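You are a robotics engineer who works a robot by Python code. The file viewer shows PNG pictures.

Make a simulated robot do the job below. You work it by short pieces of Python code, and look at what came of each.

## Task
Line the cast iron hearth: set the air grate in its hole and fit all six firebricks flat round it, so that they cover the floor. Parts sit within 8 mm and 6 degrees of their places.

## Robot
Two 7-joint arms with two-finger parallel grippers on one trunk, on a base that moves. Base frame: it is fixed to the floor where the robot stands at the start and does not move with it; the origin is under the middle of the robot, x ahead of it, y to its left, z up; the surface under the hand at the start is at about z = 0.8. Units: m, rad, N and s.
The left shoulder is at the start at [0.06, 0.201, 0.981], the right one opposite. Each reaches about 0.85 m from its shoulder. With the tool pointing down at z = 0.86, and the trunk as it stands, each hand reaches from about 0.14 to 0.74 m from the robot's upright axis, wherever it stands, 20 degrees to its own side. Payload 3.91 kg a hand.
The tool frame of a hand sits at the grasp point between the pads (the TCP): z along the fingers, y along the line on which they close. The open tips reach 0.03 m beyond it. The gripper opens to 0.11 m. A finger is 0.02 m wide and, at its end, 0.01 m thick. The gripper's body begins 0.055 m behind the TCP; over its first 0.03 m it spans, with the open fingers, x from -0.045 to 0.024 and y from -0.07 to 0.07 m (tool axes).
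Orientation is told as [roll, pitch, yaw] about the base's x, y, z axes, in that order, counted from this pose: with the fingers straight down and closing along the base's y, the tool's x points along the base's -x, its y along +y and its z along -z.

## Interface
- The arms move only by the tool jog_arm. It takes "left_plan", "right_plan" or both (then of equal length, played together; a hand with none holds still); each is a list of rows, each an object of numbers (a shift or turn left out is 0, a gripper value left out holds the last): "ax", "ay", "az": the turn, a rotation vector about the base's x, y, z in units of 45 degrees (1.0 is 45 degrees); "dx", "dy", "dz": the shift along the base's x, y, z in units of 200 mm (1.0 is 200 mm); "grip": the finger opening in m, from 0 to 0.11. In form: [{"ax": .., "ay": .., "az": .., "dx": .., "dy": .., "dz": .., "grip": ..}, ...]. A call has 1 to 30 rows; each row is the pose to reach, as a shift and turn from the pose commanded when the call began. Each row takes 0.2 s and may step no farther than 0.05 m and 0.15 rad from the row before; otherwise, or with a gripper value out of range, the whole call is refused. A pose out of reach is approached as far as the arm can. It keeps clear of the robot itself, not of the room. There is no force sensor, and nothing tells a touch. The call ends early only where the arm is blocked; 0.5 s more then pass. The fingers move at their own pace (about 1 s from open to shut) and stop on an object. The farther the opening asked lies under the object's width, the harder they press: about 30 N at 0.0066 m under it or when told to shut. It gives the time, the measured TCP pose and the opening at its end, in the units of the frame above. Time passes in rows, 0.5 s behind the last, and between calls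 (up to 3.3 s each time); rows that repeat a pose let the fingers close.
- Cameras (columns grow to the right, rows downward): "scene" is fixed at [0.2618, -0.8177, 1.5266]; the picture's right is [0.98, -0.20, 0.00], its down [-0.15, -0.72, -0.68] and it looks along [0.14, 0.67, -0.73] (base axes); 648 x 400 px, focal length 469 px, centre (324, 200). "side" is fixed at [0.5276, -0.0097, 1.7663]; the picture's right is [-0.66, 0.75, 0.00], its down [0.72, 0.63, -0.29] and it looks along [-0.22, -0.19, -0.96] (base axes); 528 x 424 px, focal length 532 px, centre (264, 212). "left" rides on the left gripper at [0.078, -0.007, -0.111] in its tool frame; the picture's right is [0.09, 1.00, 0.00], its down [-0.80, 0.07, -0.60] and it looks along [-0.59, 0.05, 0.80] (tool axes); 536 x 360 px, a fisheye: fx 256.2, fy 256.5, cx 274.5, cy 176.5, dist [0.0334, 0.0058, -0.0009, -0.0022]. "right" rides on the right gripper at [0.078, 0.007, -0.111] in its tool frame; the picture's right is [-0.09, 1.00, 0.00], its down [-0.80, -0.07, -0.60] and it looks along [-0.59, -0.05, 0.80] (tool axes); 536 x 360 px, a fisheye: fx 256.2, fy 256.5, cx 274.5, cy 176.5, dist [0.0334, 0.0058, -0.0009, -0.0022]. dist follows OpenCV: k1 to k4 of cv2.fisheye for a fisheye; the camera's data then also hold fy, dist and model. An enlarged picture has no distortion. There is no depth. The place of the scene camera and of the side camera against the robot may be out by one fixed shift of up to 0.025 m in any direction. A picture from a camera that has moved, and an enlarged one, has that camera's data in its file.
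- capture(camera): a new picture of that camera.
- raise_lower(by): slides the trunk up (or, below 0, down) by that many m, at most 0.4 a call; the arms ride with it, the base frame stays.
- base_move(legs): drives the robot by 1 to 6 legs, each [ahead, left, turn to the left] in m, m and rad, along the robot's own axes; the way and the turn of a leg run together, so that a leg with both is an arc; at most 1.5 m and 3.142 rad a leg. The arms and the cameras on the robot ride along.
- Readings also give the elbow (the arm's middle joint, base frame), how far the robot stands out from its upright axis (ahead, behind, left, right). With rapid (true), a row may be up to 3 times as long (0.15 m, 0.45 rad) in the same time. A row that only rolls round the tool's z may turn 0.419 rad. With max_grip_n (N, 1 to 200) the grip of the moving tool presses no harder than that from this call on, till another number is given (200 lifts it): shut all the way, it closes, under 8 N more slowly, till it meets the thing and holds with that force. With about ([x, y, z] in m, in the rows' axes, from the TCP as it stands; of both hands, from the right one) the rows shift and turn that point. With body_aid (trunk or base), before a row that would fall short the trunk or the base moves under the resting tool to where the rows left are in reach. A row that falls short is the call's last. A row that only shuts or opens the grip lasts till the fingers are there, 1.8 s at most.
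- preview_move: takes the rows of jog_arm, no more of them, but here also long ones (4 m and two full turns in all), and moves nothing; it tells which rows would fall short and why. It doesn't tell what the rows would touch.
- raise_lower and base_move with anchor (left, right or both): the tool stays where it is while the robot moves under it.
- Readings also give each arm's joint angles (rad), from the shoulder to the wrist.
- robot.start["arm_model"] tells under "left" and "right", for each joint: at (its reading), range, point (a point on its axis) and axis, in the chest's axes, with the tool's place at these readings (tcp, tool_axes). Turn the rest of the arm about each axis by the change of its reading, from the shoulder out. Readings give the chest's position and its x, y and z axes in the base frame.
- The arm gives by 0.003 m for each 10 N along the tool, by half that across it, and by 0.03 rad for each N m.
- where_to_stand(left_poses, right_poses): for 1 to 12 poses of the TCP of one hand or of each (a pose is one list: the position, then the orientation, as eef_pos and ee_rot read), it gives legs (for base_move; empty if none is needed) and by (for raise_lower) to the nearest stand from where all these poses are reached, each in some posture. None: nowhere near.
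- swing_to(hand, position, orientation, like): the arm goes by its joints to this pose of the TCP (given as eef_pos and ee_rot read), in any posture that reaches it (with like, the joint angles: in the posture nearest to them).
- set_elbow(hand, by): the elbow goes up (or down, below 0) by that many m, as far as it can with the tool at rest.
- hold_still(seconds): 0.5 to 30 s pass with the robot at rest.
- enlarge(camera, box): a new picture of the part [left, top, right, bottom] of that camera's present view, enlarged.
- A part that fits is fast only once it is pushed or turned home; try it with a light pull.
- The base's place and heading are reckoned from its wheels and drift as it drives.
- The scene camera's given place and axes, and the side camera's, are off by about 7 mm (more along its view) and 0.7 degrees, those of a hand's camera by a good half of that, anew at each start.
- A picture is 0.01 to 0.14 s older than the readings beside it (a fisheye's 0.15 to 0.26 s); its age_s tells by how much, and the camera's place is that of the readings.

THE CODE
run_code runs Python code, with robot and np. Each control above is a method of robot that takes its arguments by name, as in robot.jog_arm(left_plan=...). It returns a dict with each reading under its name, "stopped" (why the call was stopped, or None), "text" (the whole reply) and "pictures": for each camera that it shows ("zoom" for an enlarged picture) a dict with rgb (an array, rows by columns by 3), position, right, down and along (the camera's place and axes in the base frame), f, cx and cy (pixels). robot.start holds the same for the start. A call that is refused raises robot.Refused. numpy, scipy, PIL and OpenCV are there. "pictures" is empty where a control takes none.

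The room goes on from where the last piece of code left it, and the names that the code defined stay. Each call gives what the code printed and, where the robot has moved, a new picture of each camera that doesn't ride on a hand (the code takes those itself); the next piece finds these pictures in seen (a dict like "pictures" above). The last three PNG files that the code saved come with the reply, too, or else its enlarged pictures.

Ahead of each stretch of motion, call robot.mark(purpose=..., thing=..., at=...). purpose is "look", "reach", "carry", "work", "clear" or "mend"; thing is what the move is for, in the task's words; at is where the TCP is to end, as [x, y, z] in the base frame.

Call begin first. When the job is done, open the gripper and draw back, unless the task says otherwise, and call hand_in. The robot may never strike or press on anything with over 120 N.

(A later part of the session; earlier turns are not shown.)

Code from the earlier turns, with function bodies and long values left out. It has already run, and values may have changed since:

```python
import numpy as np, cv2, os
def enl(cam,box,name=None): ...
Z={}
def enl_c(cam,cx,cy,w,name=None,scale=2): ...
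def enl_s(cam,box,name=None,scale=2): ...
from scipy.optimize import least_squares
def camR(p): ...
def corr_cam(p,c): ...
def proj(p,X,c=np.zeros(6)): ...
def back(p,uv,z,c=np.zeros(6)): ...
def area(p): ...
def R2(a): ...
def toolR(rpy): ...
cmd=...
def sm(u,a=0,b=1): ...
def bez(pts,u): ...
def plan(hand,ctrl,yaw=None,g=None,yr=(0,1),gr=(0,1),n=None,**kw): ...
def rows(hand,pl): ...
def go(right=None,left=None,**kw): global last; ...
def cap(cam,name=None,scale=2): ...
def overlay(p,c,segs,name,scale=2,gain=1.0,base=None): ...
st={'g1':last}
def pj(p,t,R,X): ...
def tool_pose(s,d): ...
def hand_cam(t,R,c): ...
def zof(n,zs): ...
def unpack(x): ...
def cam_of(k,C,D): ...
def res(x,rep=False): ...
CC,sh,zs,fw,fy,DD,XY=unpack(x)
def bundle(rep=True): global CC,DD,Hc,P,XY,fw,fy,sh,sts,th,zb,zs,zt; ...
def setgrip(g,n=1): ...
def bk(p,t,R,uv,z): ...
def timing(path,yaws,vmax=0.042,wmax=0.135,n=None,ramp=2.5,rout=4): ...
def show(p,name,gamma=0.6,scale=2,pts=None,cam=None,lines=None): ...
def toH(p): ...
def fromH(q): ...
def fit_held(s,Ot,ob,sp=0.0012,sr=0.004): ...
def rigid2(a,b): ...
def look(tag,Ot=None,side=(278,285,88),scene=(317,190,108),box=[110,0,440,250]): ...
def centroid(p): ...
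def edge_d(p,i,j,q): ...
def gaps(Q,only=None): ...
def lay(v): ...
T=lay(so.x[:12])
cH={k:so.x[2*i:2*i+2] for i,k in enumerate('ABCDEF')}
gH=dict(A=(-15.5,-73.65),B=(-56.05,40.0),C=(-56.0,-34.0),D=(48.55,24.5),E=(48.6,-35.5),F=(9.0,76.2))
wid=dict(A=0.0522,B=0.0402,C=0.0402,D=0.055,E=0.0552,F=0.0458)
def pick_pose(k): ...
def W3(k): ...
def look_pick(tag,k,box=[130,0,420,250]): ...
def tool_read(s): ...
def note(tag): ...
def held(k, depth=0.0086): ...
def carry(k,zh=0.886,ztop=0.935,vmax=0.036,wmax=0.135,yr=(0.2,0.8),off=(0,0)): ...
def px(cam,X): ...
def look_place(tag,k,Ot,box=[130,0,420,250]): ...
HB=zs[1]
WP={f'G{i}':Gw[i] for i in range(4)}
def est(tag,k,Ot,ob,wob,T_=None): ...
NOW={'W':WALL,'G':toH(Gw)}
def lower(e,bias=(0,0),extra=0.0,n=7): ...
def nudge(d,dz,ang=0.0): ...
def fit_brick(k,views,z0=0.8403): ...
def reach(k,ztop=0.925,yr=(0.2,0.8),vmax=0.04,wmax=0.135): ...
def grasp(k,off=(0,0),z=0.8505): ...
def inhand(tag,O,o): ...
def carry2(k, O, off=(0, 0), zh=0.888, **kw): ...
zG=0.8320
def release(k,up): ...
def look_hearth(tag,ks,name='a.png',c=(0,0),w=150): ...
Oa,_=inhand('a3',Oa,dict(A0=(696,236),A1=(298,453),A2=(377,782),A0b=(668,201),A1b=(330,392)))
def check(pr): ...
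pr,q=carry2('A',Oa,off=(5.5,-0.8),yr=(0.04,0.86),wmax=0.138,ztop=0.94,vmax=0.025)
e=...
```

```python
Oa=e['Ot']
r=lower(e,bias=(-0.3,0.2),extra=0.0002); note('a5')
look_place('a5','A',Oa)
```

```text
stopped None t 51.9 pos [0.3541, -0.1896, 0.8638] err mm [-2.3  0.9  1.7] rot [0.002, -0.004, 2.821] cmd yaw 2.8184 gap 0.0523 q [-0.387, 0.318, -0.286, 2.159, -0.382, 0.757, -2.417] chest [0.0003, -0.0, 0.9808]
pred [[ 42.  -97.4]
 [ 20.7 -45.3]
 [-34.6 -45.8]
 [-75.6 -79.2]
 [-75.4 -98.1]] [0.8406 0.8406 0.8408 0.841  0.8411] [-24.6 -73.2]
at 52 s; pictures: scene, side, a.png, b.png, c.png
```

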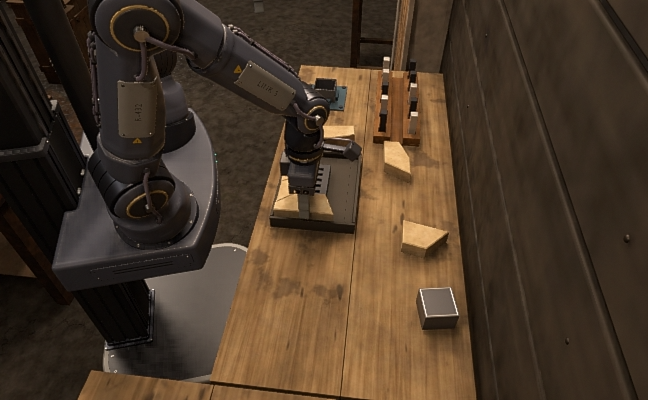

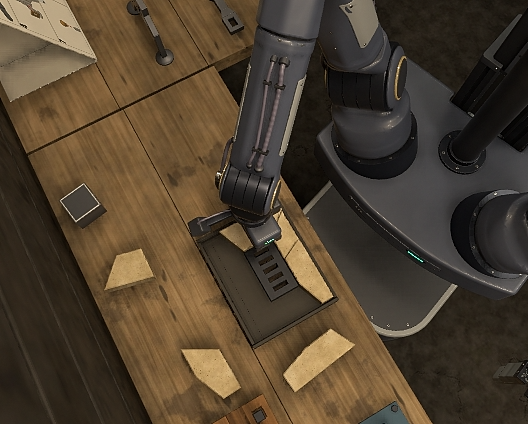

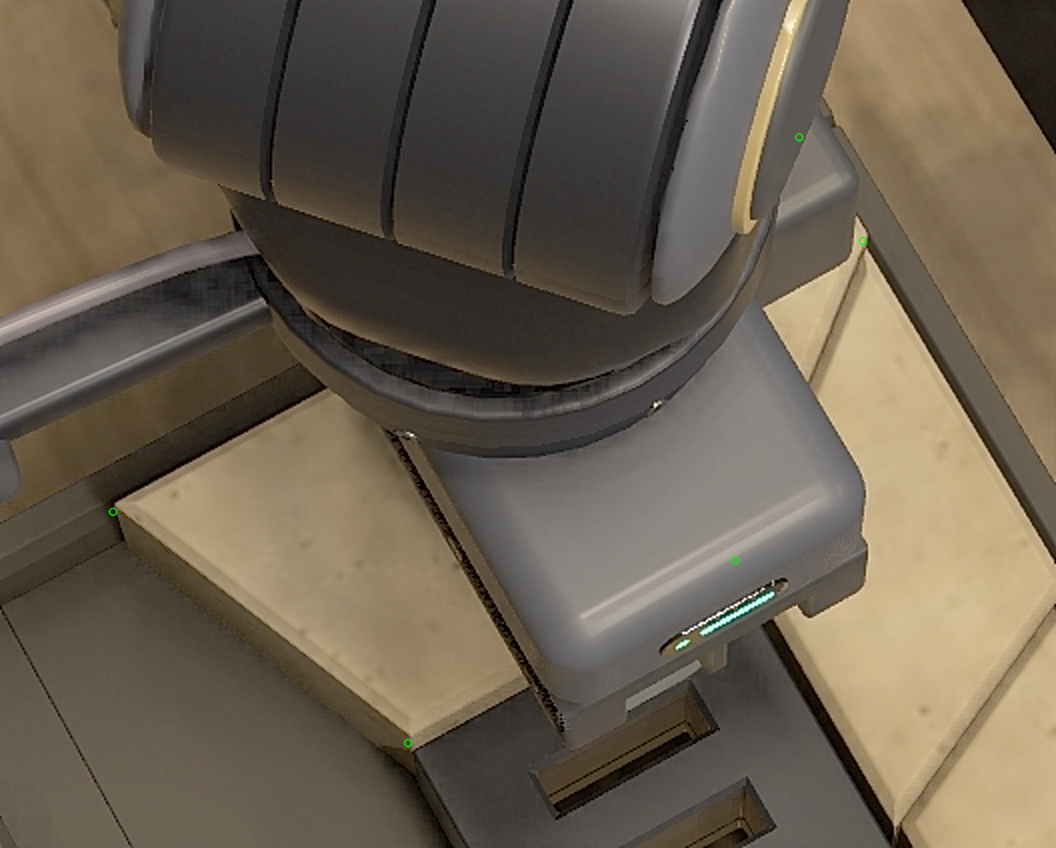

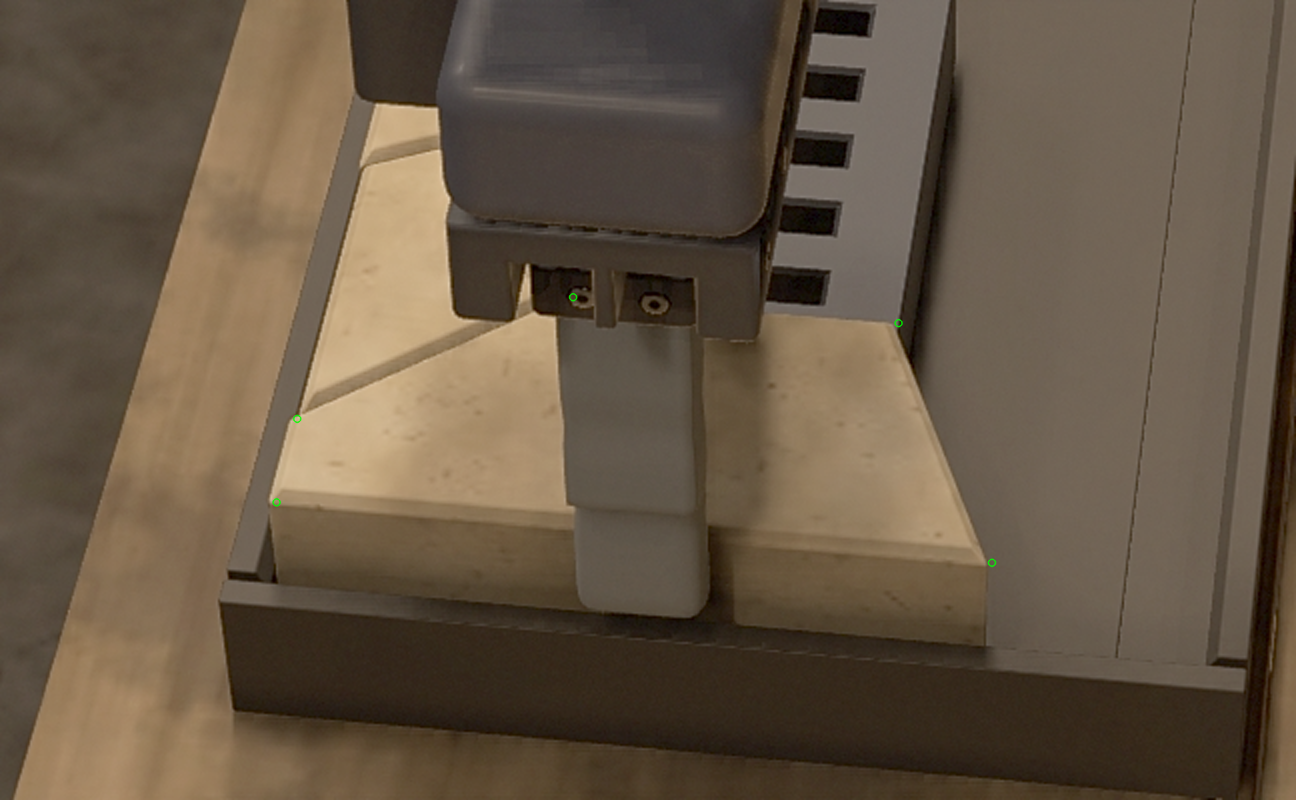

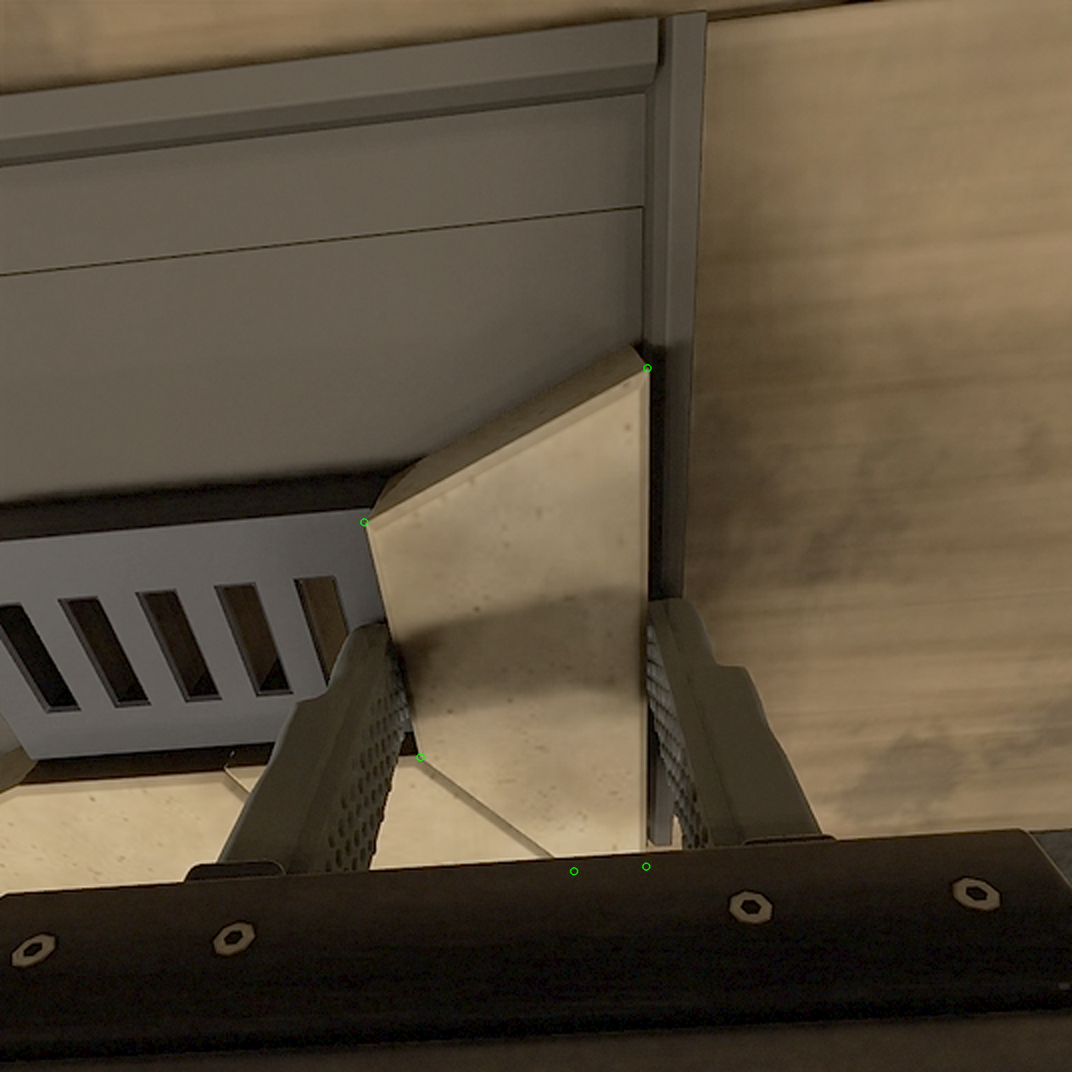

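```python
e=est('a5','A',Oa,{'side':dict(A0=(115,504),A1=(411,739),A3=(866,238)),'scene':dict(A0=(987,567),A1=(894,323),A3=(292,421),A4=(270,504)),'right':dict(A0=(649,368),A1=(365,523),A0b=(630,344))},dict(G3=(35,761),o1=(707,11)))
print(e['d'],e['drop'],e['tipgap'])
```

```text
tool d [-0.7 -0.1 -0.  -0.5 -1.1 -2.3] in hand [-0.2  0.1  0.1  1.   0.2  0.5]
res [ 1.  2. -1. -1.  0. -0. -0. -2.  0.  2.  1. -0.  2.  0. -1.  1.  0.  0.
  1. -0. -0. -1. -0. -0.]
tool-cmd mm [-1.8  0.3  0.8] tip z 0.8329 bottom z [0.8131 0.8131 0.8133 0.8134 0.8134]
need turn deg -0.22 shift in hearth mm [ 0.19 -1.48]
{'A40-W': [2.6, 2.9], 'A34-W': [1.2, 1.3], 'A12-G': [0.2, 0.3], 'A23-C': [0.1, 0.3]}
[-0.00029393 -0.00146084] 0.00034496026245545153 0.000895761652813909
at 52 s; pictures: none, as the robot has not moved
```

```python
gH['E']=(48.6,-33.8)
c=cmd['right']; p0=c['p']+[0,-0.0006,0.0004]
robot.mark(purpose='clear',thing='firebrick',at=[float(p0[0]),float(p0[1]),0.90])
r=go(right=[(p0,c['yaw'],0.0),(p0,c['yaw'],wid['A']+0.010)])
pr,pw=reach('E',yr=(0.14,0.86),vmax=0.035)
check(pr)
robot.mark(purpose='reach',thing='firebrick',at=[float(pw[0]),float(pw[1]),0.851])
r=go(right=pr); note('e1')
look_pick('e1','E')
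look_hearth('e1','ABC',c=(-15,-55),w=110)
```

```text
stopped None t 52.9 pos [0.3545, -0.1899, 0.8649] err mm [-1.9  1.2  2.4] rot [-0.003, -0.003, 2.823] cmd yaw 2.8184 gap 0.0621 q [-0.384, 0.316, -0.284, 2.159, -0.379, 0.756, -2.423] chest [0.0012, 0.0002, 0.981]
17 max step [0.027 0.13 ]
[ 0.356 -0.191  0.867] 161.5 0.062
[ 0.358 -0.19   0.888] 161.5 0.062
[ 0.366 -0.187  0.905] 156.3 0.062
[ 0.377 -0.182  0.914] 148.9 0.062
[ 0.529 -0.116  0.929] 97.0 0.075
[ 0.547 -0.108  0.924] 89.5 0.077
[ 0.56  -0.103  0.918] 82.1 0.077
[ 0.568 -0.099  0.91 ] 75.1 0.077
[ 0.574 -0.097  0.893] 73.8 0.077
[ 0.574 -0.097  0.882] 73.8 0.077
[ 0.574 -0.097  0.88 ] 73.8 0.077
stopped None t 56.9 pos [0.5737, -0.0959, 0.8822] err mm [-0.3  0.7  2.2] rot [0.0, -0.004, 1.289] cmd yaw 1.2875 gap 0.0772 q [-0.51, 0.915, -0.471, 1.223, 0.031, 1.127, -1.108] chest [0.0019, -0.0004, 0.9805]
at 57 s; pictures: scene, side, b.png, c.png, a.png
```

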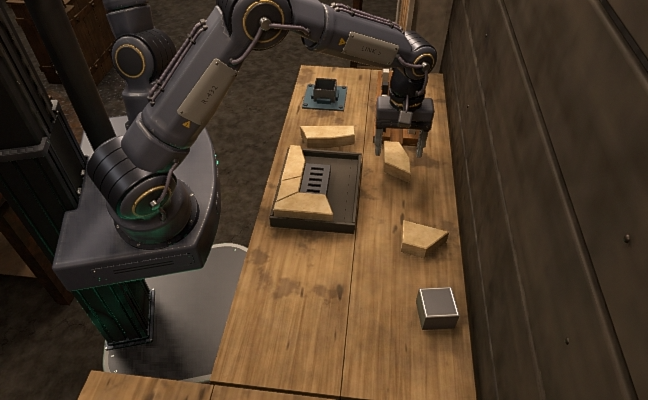

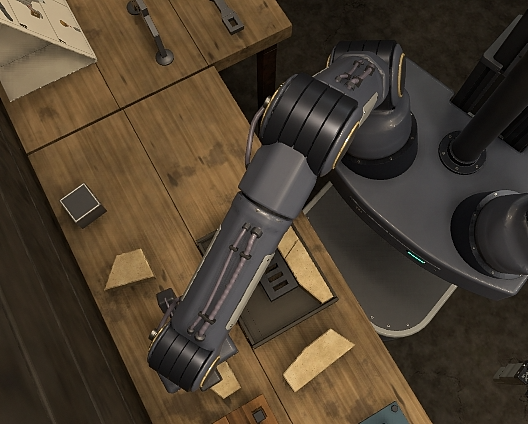

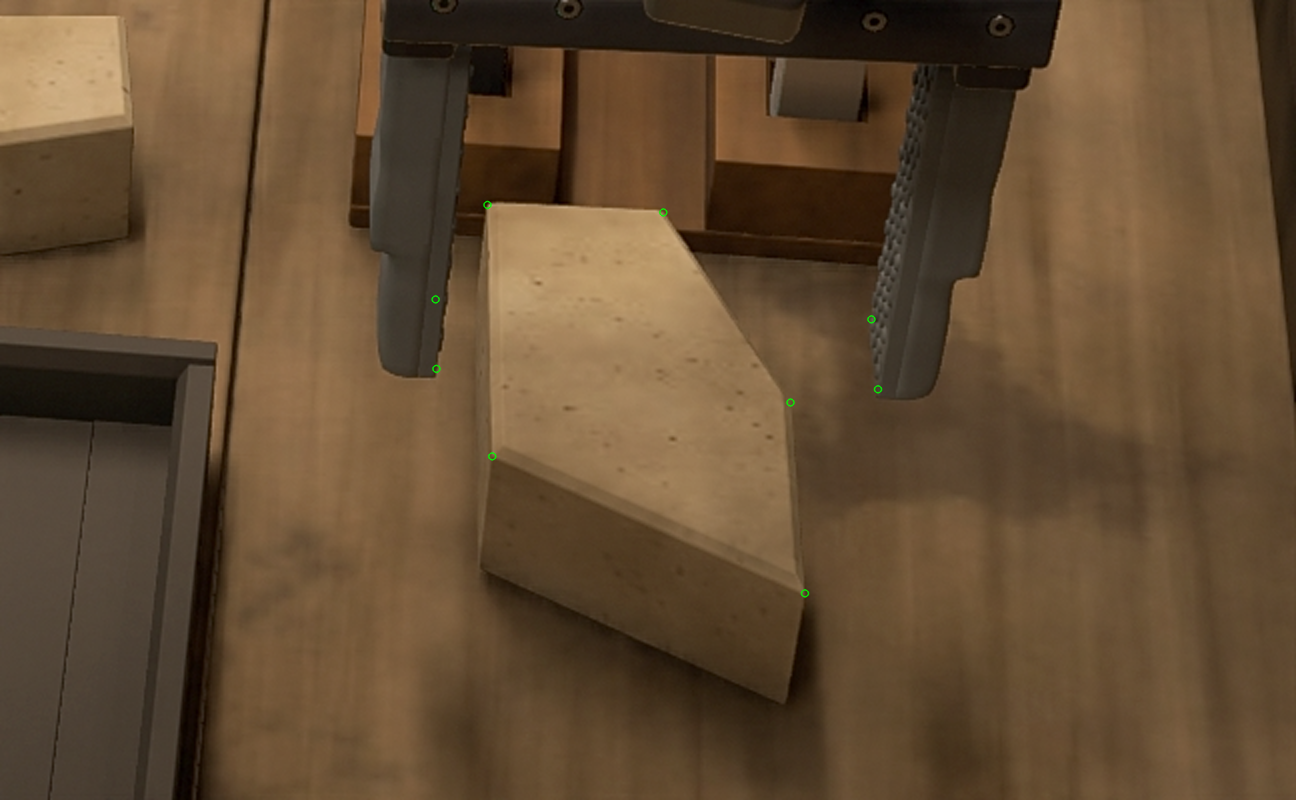

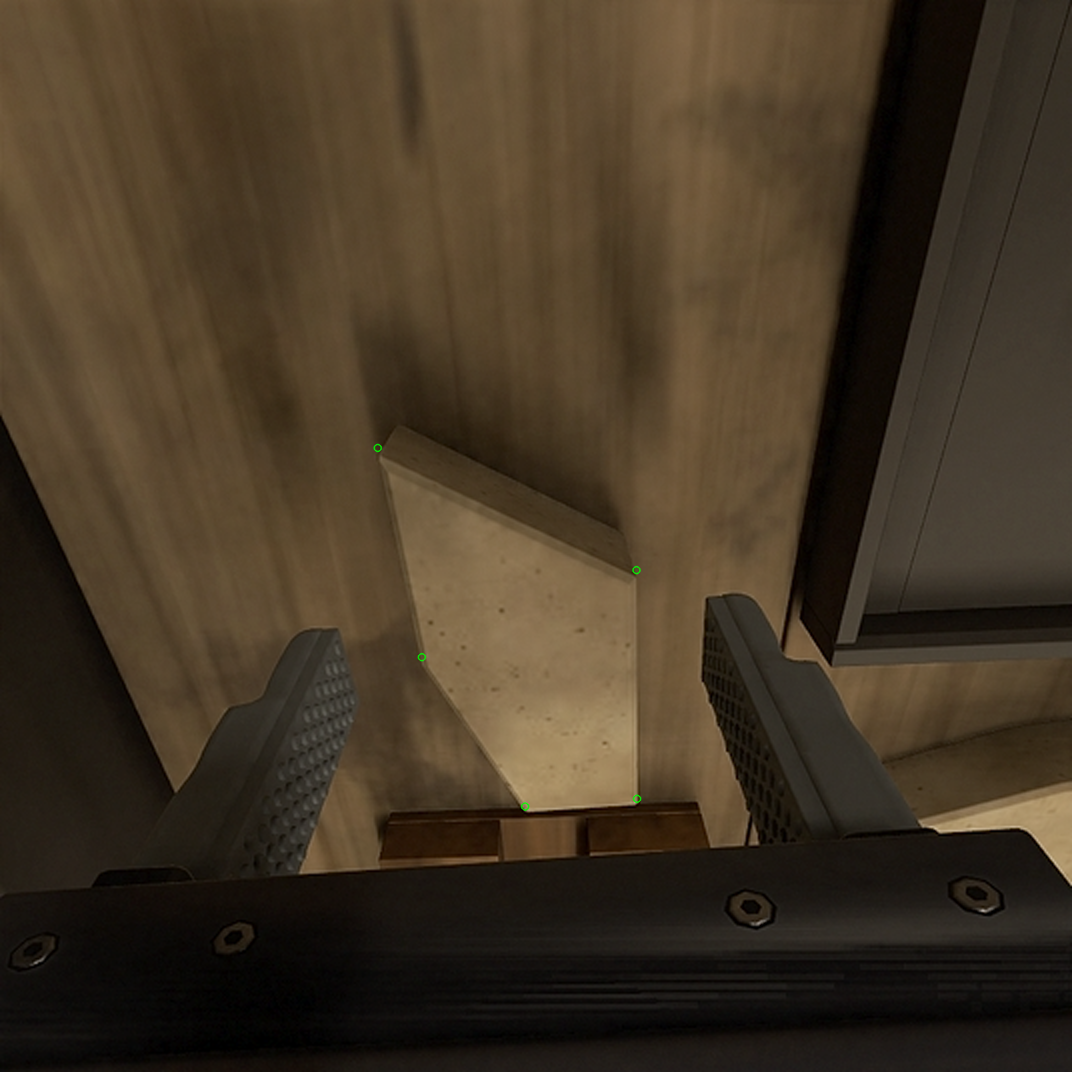

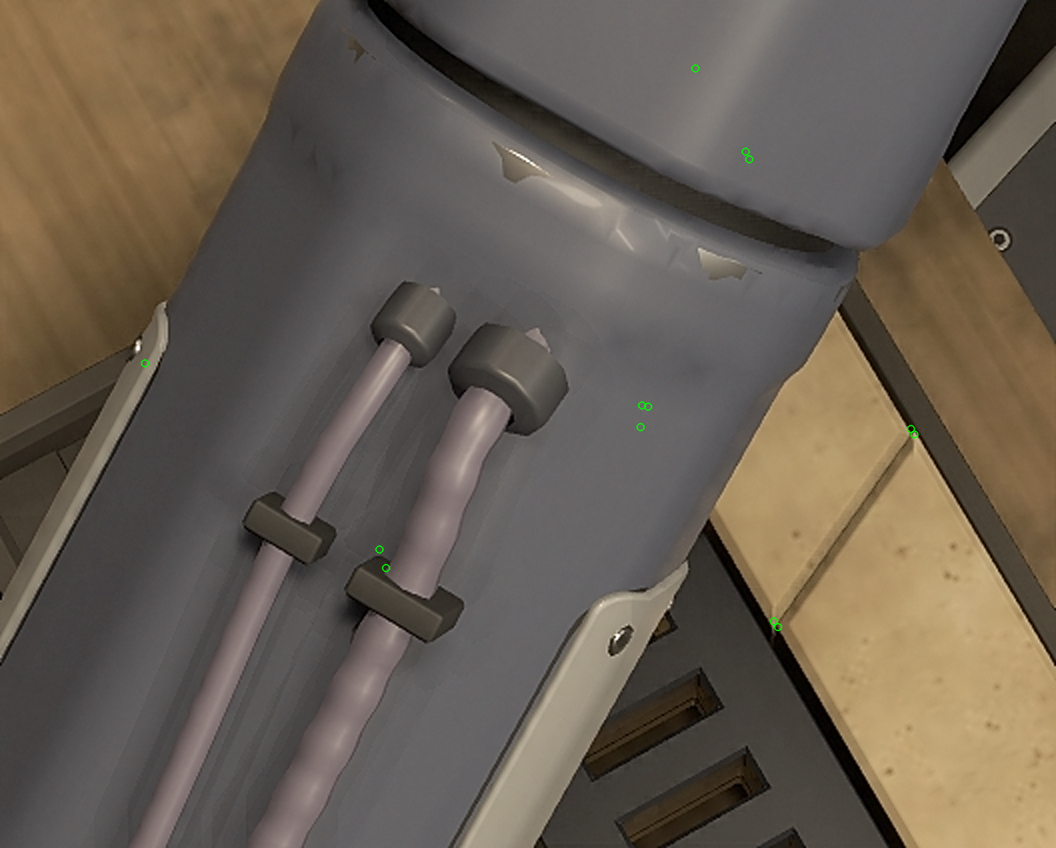

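```python
Oe=grasp('E',off=(0.0002,0.0003),z=0.8518)
b=px('scene',np.r_[fromH((-5,-45)),0.84]); Z['scene_e3']=enl_c('scene',b[0],b[1],108)
show(Z['scene_e3'],'b.png',pts=np.c_[fromH(T['A']),np.full(5,0.8403)],cam=corr_cam(Z['scene_e3'],CC['scene']),gamma=0.8)
```

```text
stopped None t 59.1 pos [0.572, -0.094, 0.8517] err mm [-2.2  2.3 -0.1] rot [0.0, 0.0, 1.286] cmd yaw 1.2875 gap 0.0554 q [-0.494, 0.953, -0.459, 1.251, 0.033, 1.061, -1.103] chest [0.002, -0.0004, 0.9805]
at 59 s; pictures: scene, side, a.png, b.png
```

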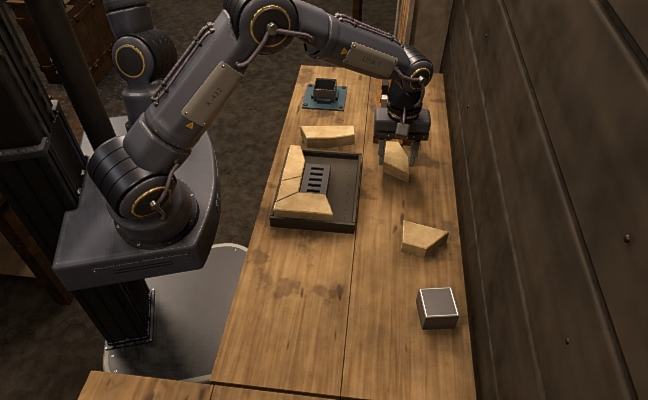

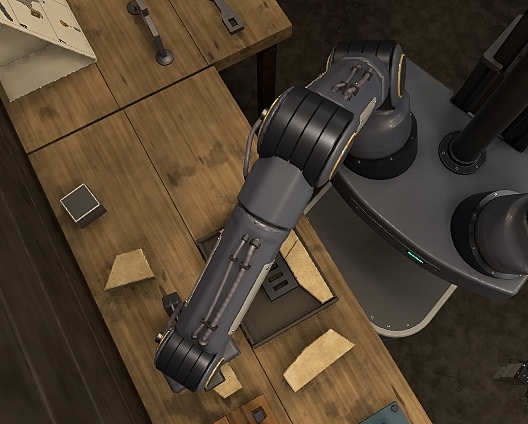

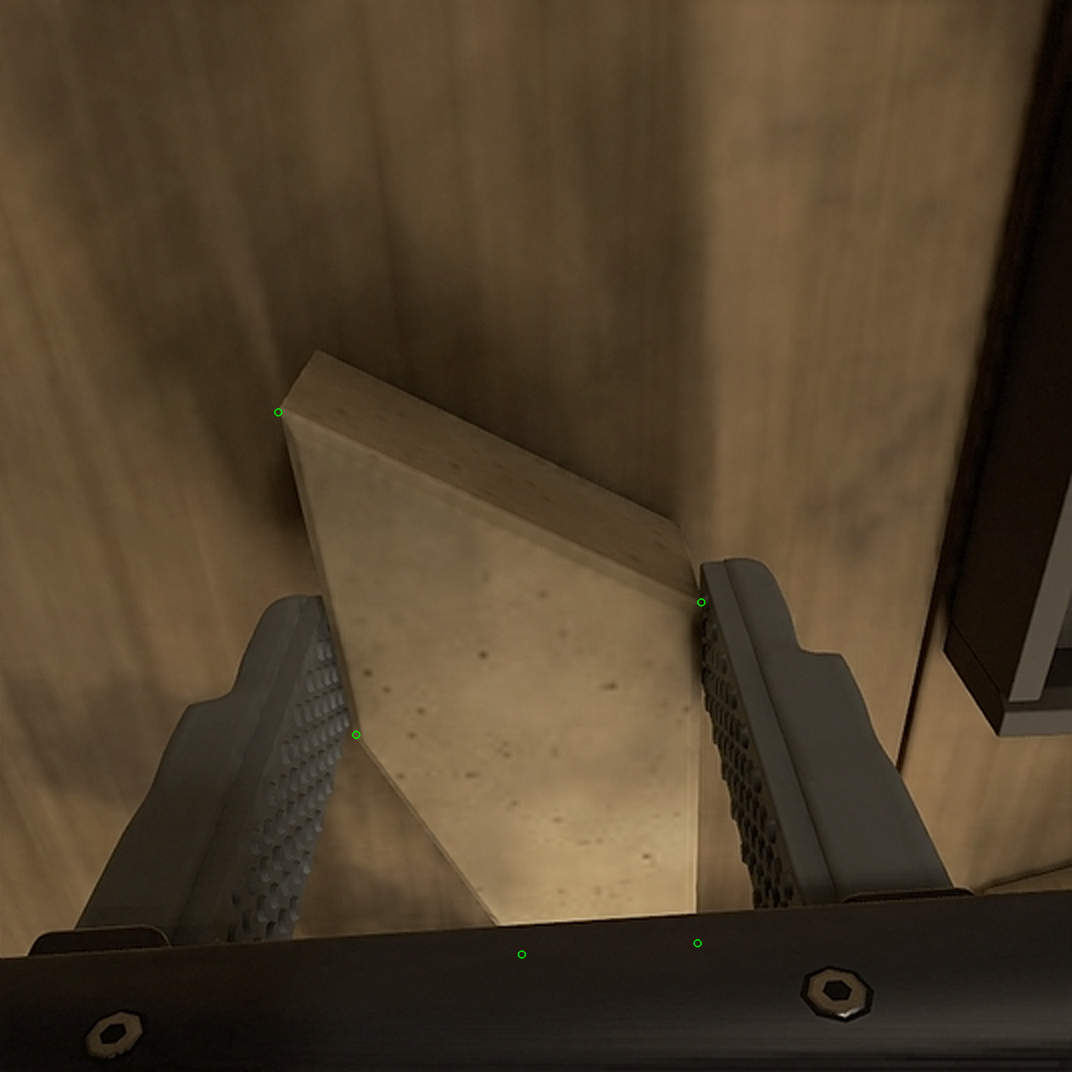

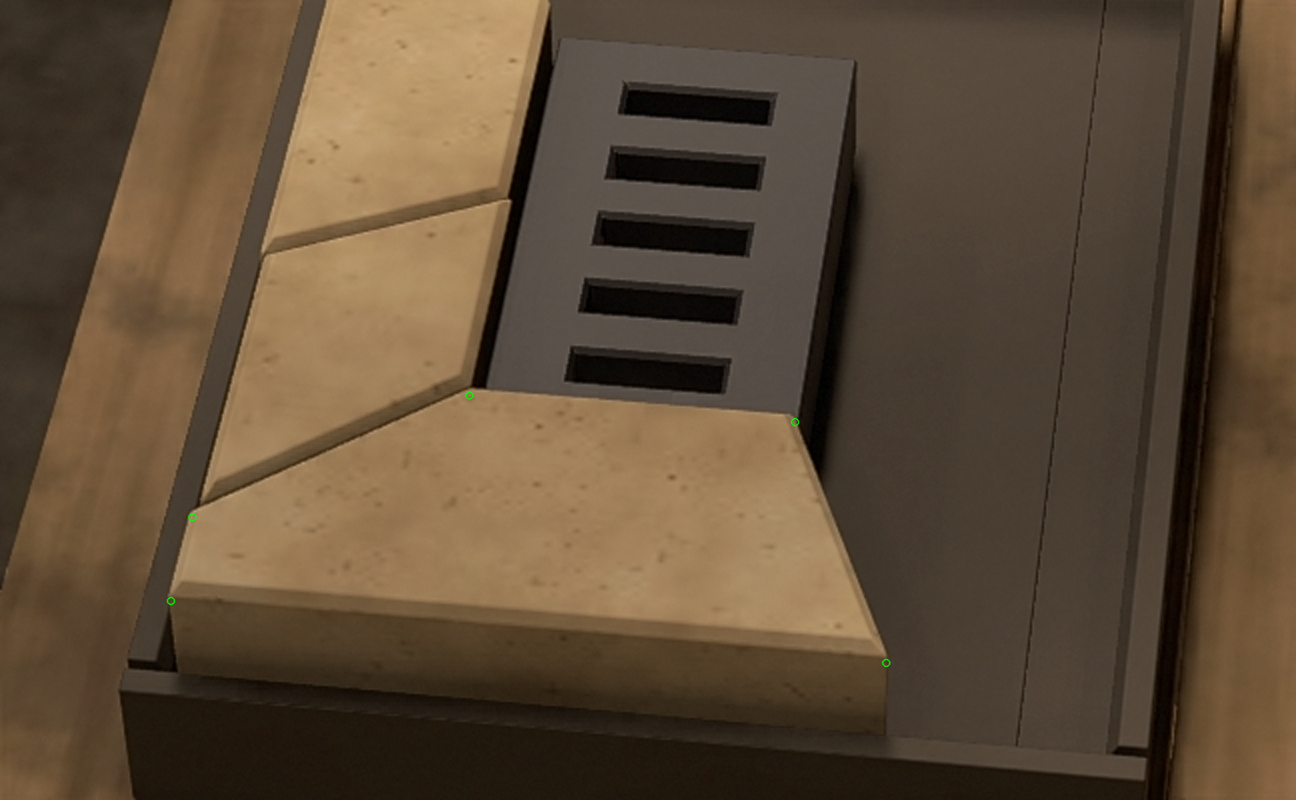

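```python
def fit_brick(k,views,z0=0.8403,zs_=0.002):
    def model(x):
        c=np.r_[cH[k]]; p=(T[k]-c)@R2(x[2]).T+c+x[:2]*1000
        W=np.c_[fromH(p),np.full(len(p),x[3])]; return np.r_[W,W-[0,0,HB]]
    n=len(T[k])
    def f(x):
        W=model(x); r=[]
        for v,o in views.items():
            cam=corr_cam(Z[v],CC[v.split('_')[0]])
            for m,uv in o.items(): r+=list((pj(Z[v],*cam,W[int(m[1])+(n if m.endswith('b') else 0)])[0]*2-uv)/1.5)
        return np.r_[r,(x[3]-z0)/zs_]
    so=least_squares(f,[0,0,0,z0],x_scale=0.001); x=so.x
    print(k,'off mm',(x[:2]*1000).round(1),'deg',np.degrees(x[2]).round(2),'z',x[3].round(4),'res',(so.fun[:-1]*1.5).round(0))
    W=model(x)[:n]; NOW[k]=toH(W)
    for i in range(n): WP[f'{k}{i}']=W[i]
    print({a:b.round(1).tolist() for a,b in gaps(NOW,k).items()})
fit_brick('A',{'scene_e3':dict(A0=(887,657),A1=(795,415),A2=(470,389),A3=(191,511),A4=(170,596))},zs_=0.0001)
Oe,_=inhand('e3',Oe,dict(E0=(279,411),E1=(355,733),E4=(702,603),E0b=(319,350),E4b=(677,522)))
pr,q=carry2('E',Oe,off=(3.0,3.0),yr=(0.07,0.87),wmax=0.14,ztop=0.94,vmax=0.025)
check(pr)
print(robot.preview_move(right_plan=rows('right',pr))['text'])
```

```text
A off mm [-0.2  1.4] deg 0.07 z 0.8403 res [-1. -1. -1.  1. -1.  1.  1.  0.  1. -1.]
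{'A40-W': [2.6, 2.7], 'A34-W': [1.1, 1.2], 'A12-G': [0.4, 0.3], 'A23-C': [0.1, 0.2]}
in hand [ 0.2 -0.   0.3  3.4] [ 0. -2.  1. -1. -1. -2. -3.  2.  3.  3.]
29 max step [0.017 0.136]
[ 0.574 -0.096  0.855] 73.8 0.0
[ 0.574 -0.096  0.87 ] 73.8 0.0
[ 0.573 -0.097  0.886] 68.9 0.0
[ 0.572 -0.098  0.897] 61.1 0.0
[ 0.441 -0.166  0.933] -87.2 0.0
[ 0.437 -0.169  0.928] -95.0 0.0
[ 0.434 -0.17   0.923] -102.8 0.0
[ 0.431 -0.172  0.914] -108.6 0.0
[ 0.43  -0.172  0.897] -108.6 0.0
[ 0.43  -0.172  0.889] -108.6 0.0
[ 0.43  -0.172  0.888] -108.6 0.0
every row is in reach
at 59 s; pictures: scene, side
```

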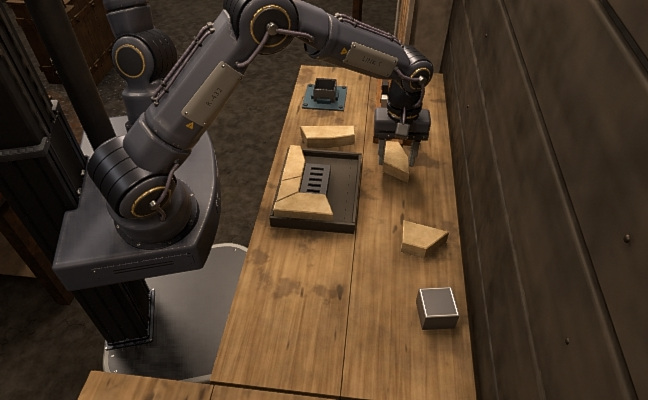

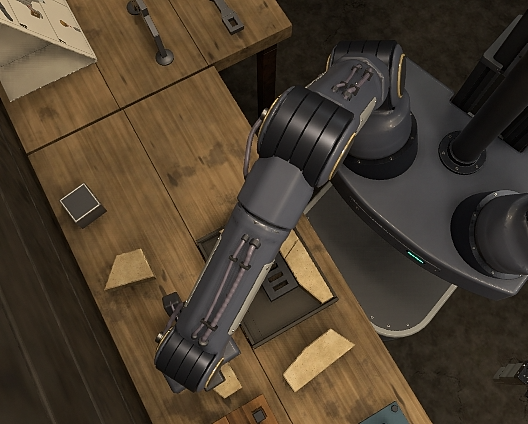

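```python
robot.mark(purpose='carry',thing='firebrick',at=[float(q[0]),float(q[1]),0.864])
r=go(right=pr); note('e4')
look_place('e4','E',Oe)
```

```text
stopped None t 65.1 pos [0.4284, -0.1712, 0.889] err mm [-1.6  1.2  1. ] rot [0.0, 0.0, -1.895] cmd yaw -1.8957 gap 0.0554 q [-1.061, 0.892, -1.321, 1.873, 0.607, 1.014, 1.45] chest [0.0016, -0.0004, 0.9803]
pred [[ 23.2   9.1]
 [ 23.1 -42.6]
 [ 44.5 -96.4]
 [ 78.1 -96.3]
 [ 78.3 -23.8]] [0.8648 0.8648 0.8648 0.8648 0.8648] [ 49.5 -50. ]
at 65 s; pictures: scene, side, a.png, b.png, c.png
```

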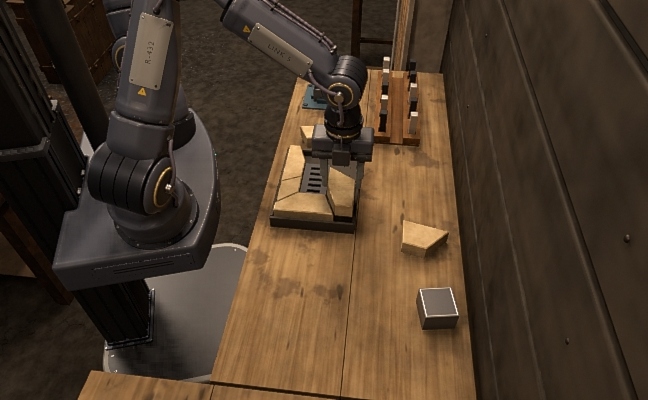

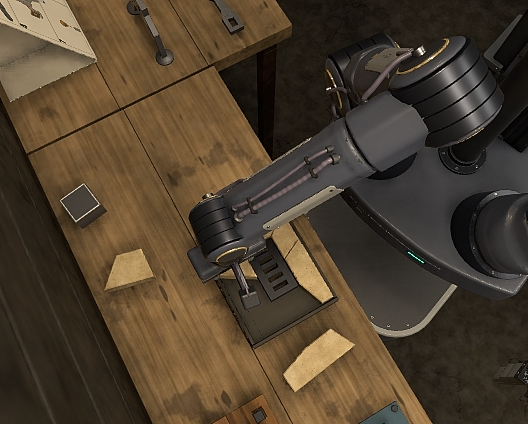

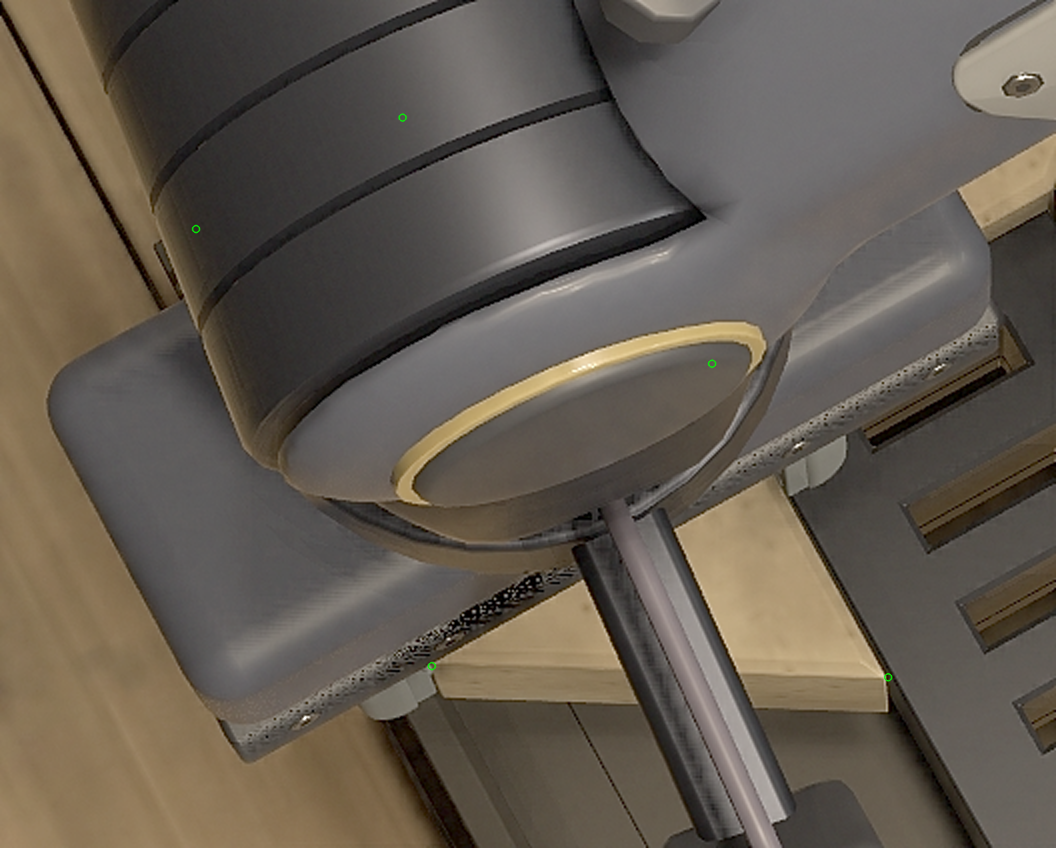

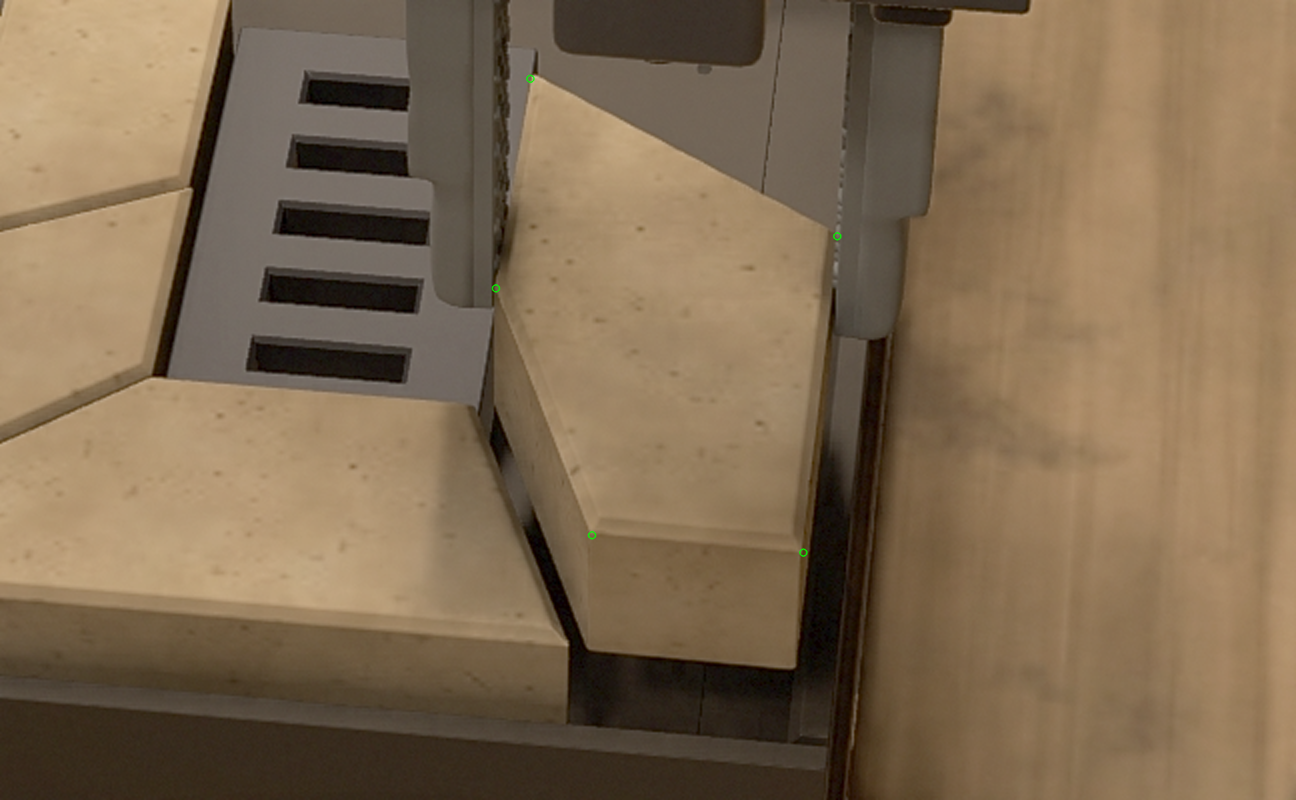

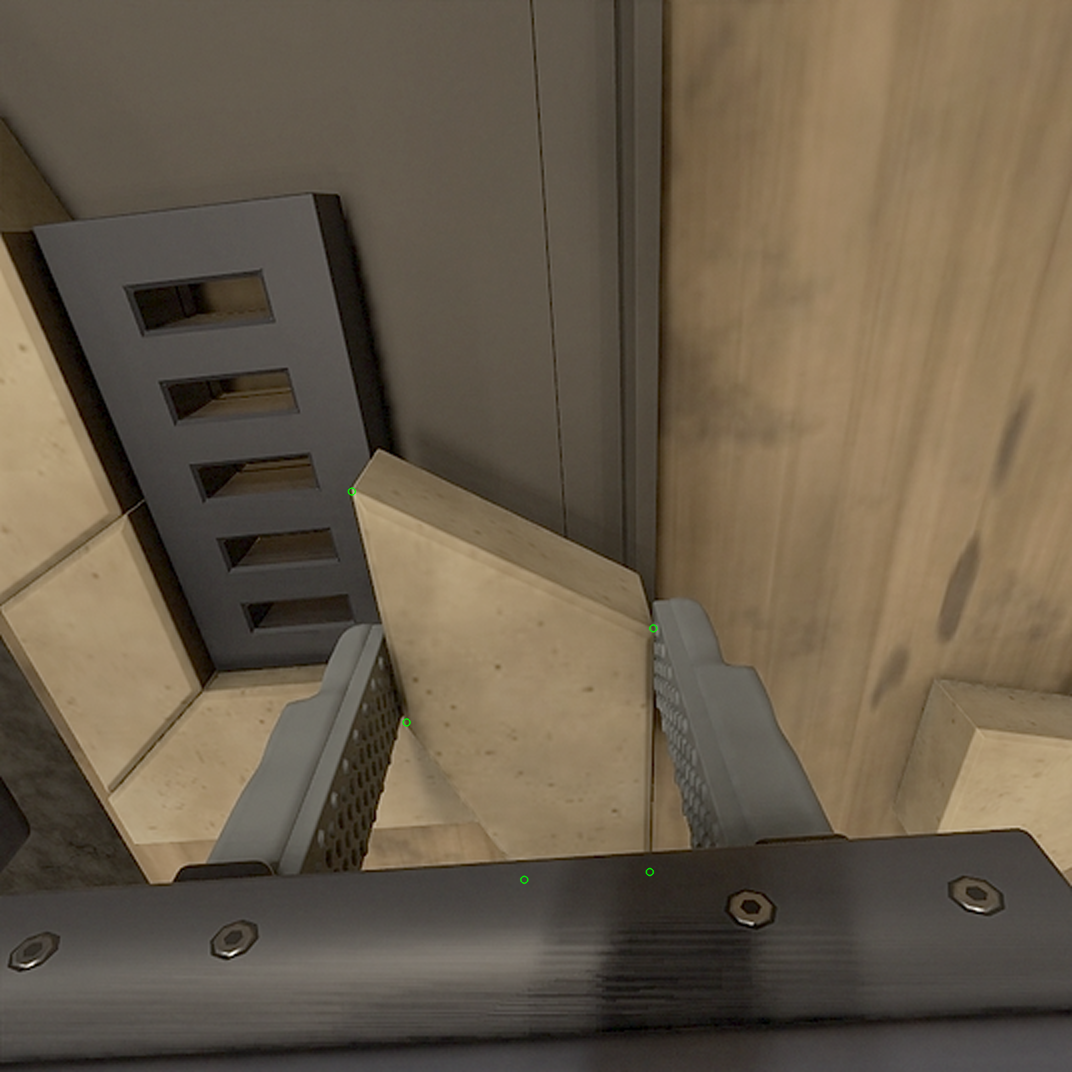

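```python
e=est('e4','E',Oe,{'side':dict(E0=(887,679),E0b=(887,712),E4=(432,668),E4b=(440,697)),'scene':dict(E0=(532,74),E1=(495,287),E2=(591,534),E3=(802,552),E2b=(587,651),E3b=(796,669)),'right':dict(E0=(352,492),E0b=(379,449),E4=(653,630),E4b=(639,574))},dict(G2=(312,193),G3=(34,227),G0=(217,670)))
print(e['d'],e['drop'],e['tipgap'])
Q=dict(NOW); Q['E']=T['E']; print({a:b.round(1).tolist() for a,b in gaps(Q,'E').items()})
t,R=hand_cam(e['tt'],toolR(st['e4']['right_ee_rot']),CC['right'])
for uv in [(312,193),(34,227),(217,670)]: print(toH(bk(Z['right_e4'],t,R,uv,zG)).round(1))
print(toH(bk(Z['scene_e4'],*corr_cam(Z['scene_e4'],CC['scene']),(536,49),zG)),toH(bk(Z['scene_e4'],*corr_cam(Z['scene_e4'],CC['scene']),(241,27),zG)))
```

```text
tool d [-0.  -0.6  0.1 -2.   3.3  3.7] in hand [ 0.4 -0.  -0.4 -1.6  4.   7.9]
res [-1. -3.  1. -2. -3. -5.  5.  1. -0.  3.  1. -0. -0.  0.  0.  0.  1. -1.
 -1. -1.  0. -3. -0. -1.  1. -1. -0. -0.  1.  3. -2.  1.  0.  4.]
tool-cmd mm [-0.8 -0.   0.6] tip z 0.8586 bottom z [0.838  0.8379 0.8379 0.8378 0.8379]
need turn deg 0.39 shift in hearth mm [-2.21 -3.05]
{'A01-E': [3.8, 4.1], 'E34-W': [-0.5, -1.1], 'E23-W': [4.3, 4.3], 'E01-G': [3.6, 2.9]}
[-0.00307262 -0.00218464] 0.025012698887322715 0.02661565552323142
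{'A01-E': [1.0, 0.9], 'E34-W': [1.2, 1.2], 'E23-W': [1.2, 1.4], 'E01-G': [1.1, 0.7]}
[19.9 52.6]
[-33.4  52.4]
[-33.3 -44.2]
[19.6489102  52.93233522] [-34.38818129  52.72561859]
at 65 s; pictures: none, as the robot has not moved
```

```python
Oe=e['Ot']; e['ang']*=0.8
r=lower(e,bias=(-0.1,0.1),extra=0.0005); note('e5')
look_place('e5','E',Oe)
```

```text
stopped None t 67.0 pos [0.4244, -0.1739, 0.8643] err mm [-2.4  0.6  1.8] rot [0.004, -0.001, -1.893] cmd yaw -1.8903 gap 0.0554 q [-1.023, 0.909, -1.271, 1.915, 0.644, 0.937, 1.414] chest [0.0018, -0.0004, 0.9803]
pred [[ 20.9   6.2]
 [ 20.5 -45.5]
 [ 41.6 -99.4]
 [ 75.2 -99.5]
 [ 75.8 -27. ]] [0.8401 0.84   0.8399 0.8401 0.8403] [ 46.8 -53.1]
at 67 s; pictures: scene, side, a.png, b.png, c.png
```

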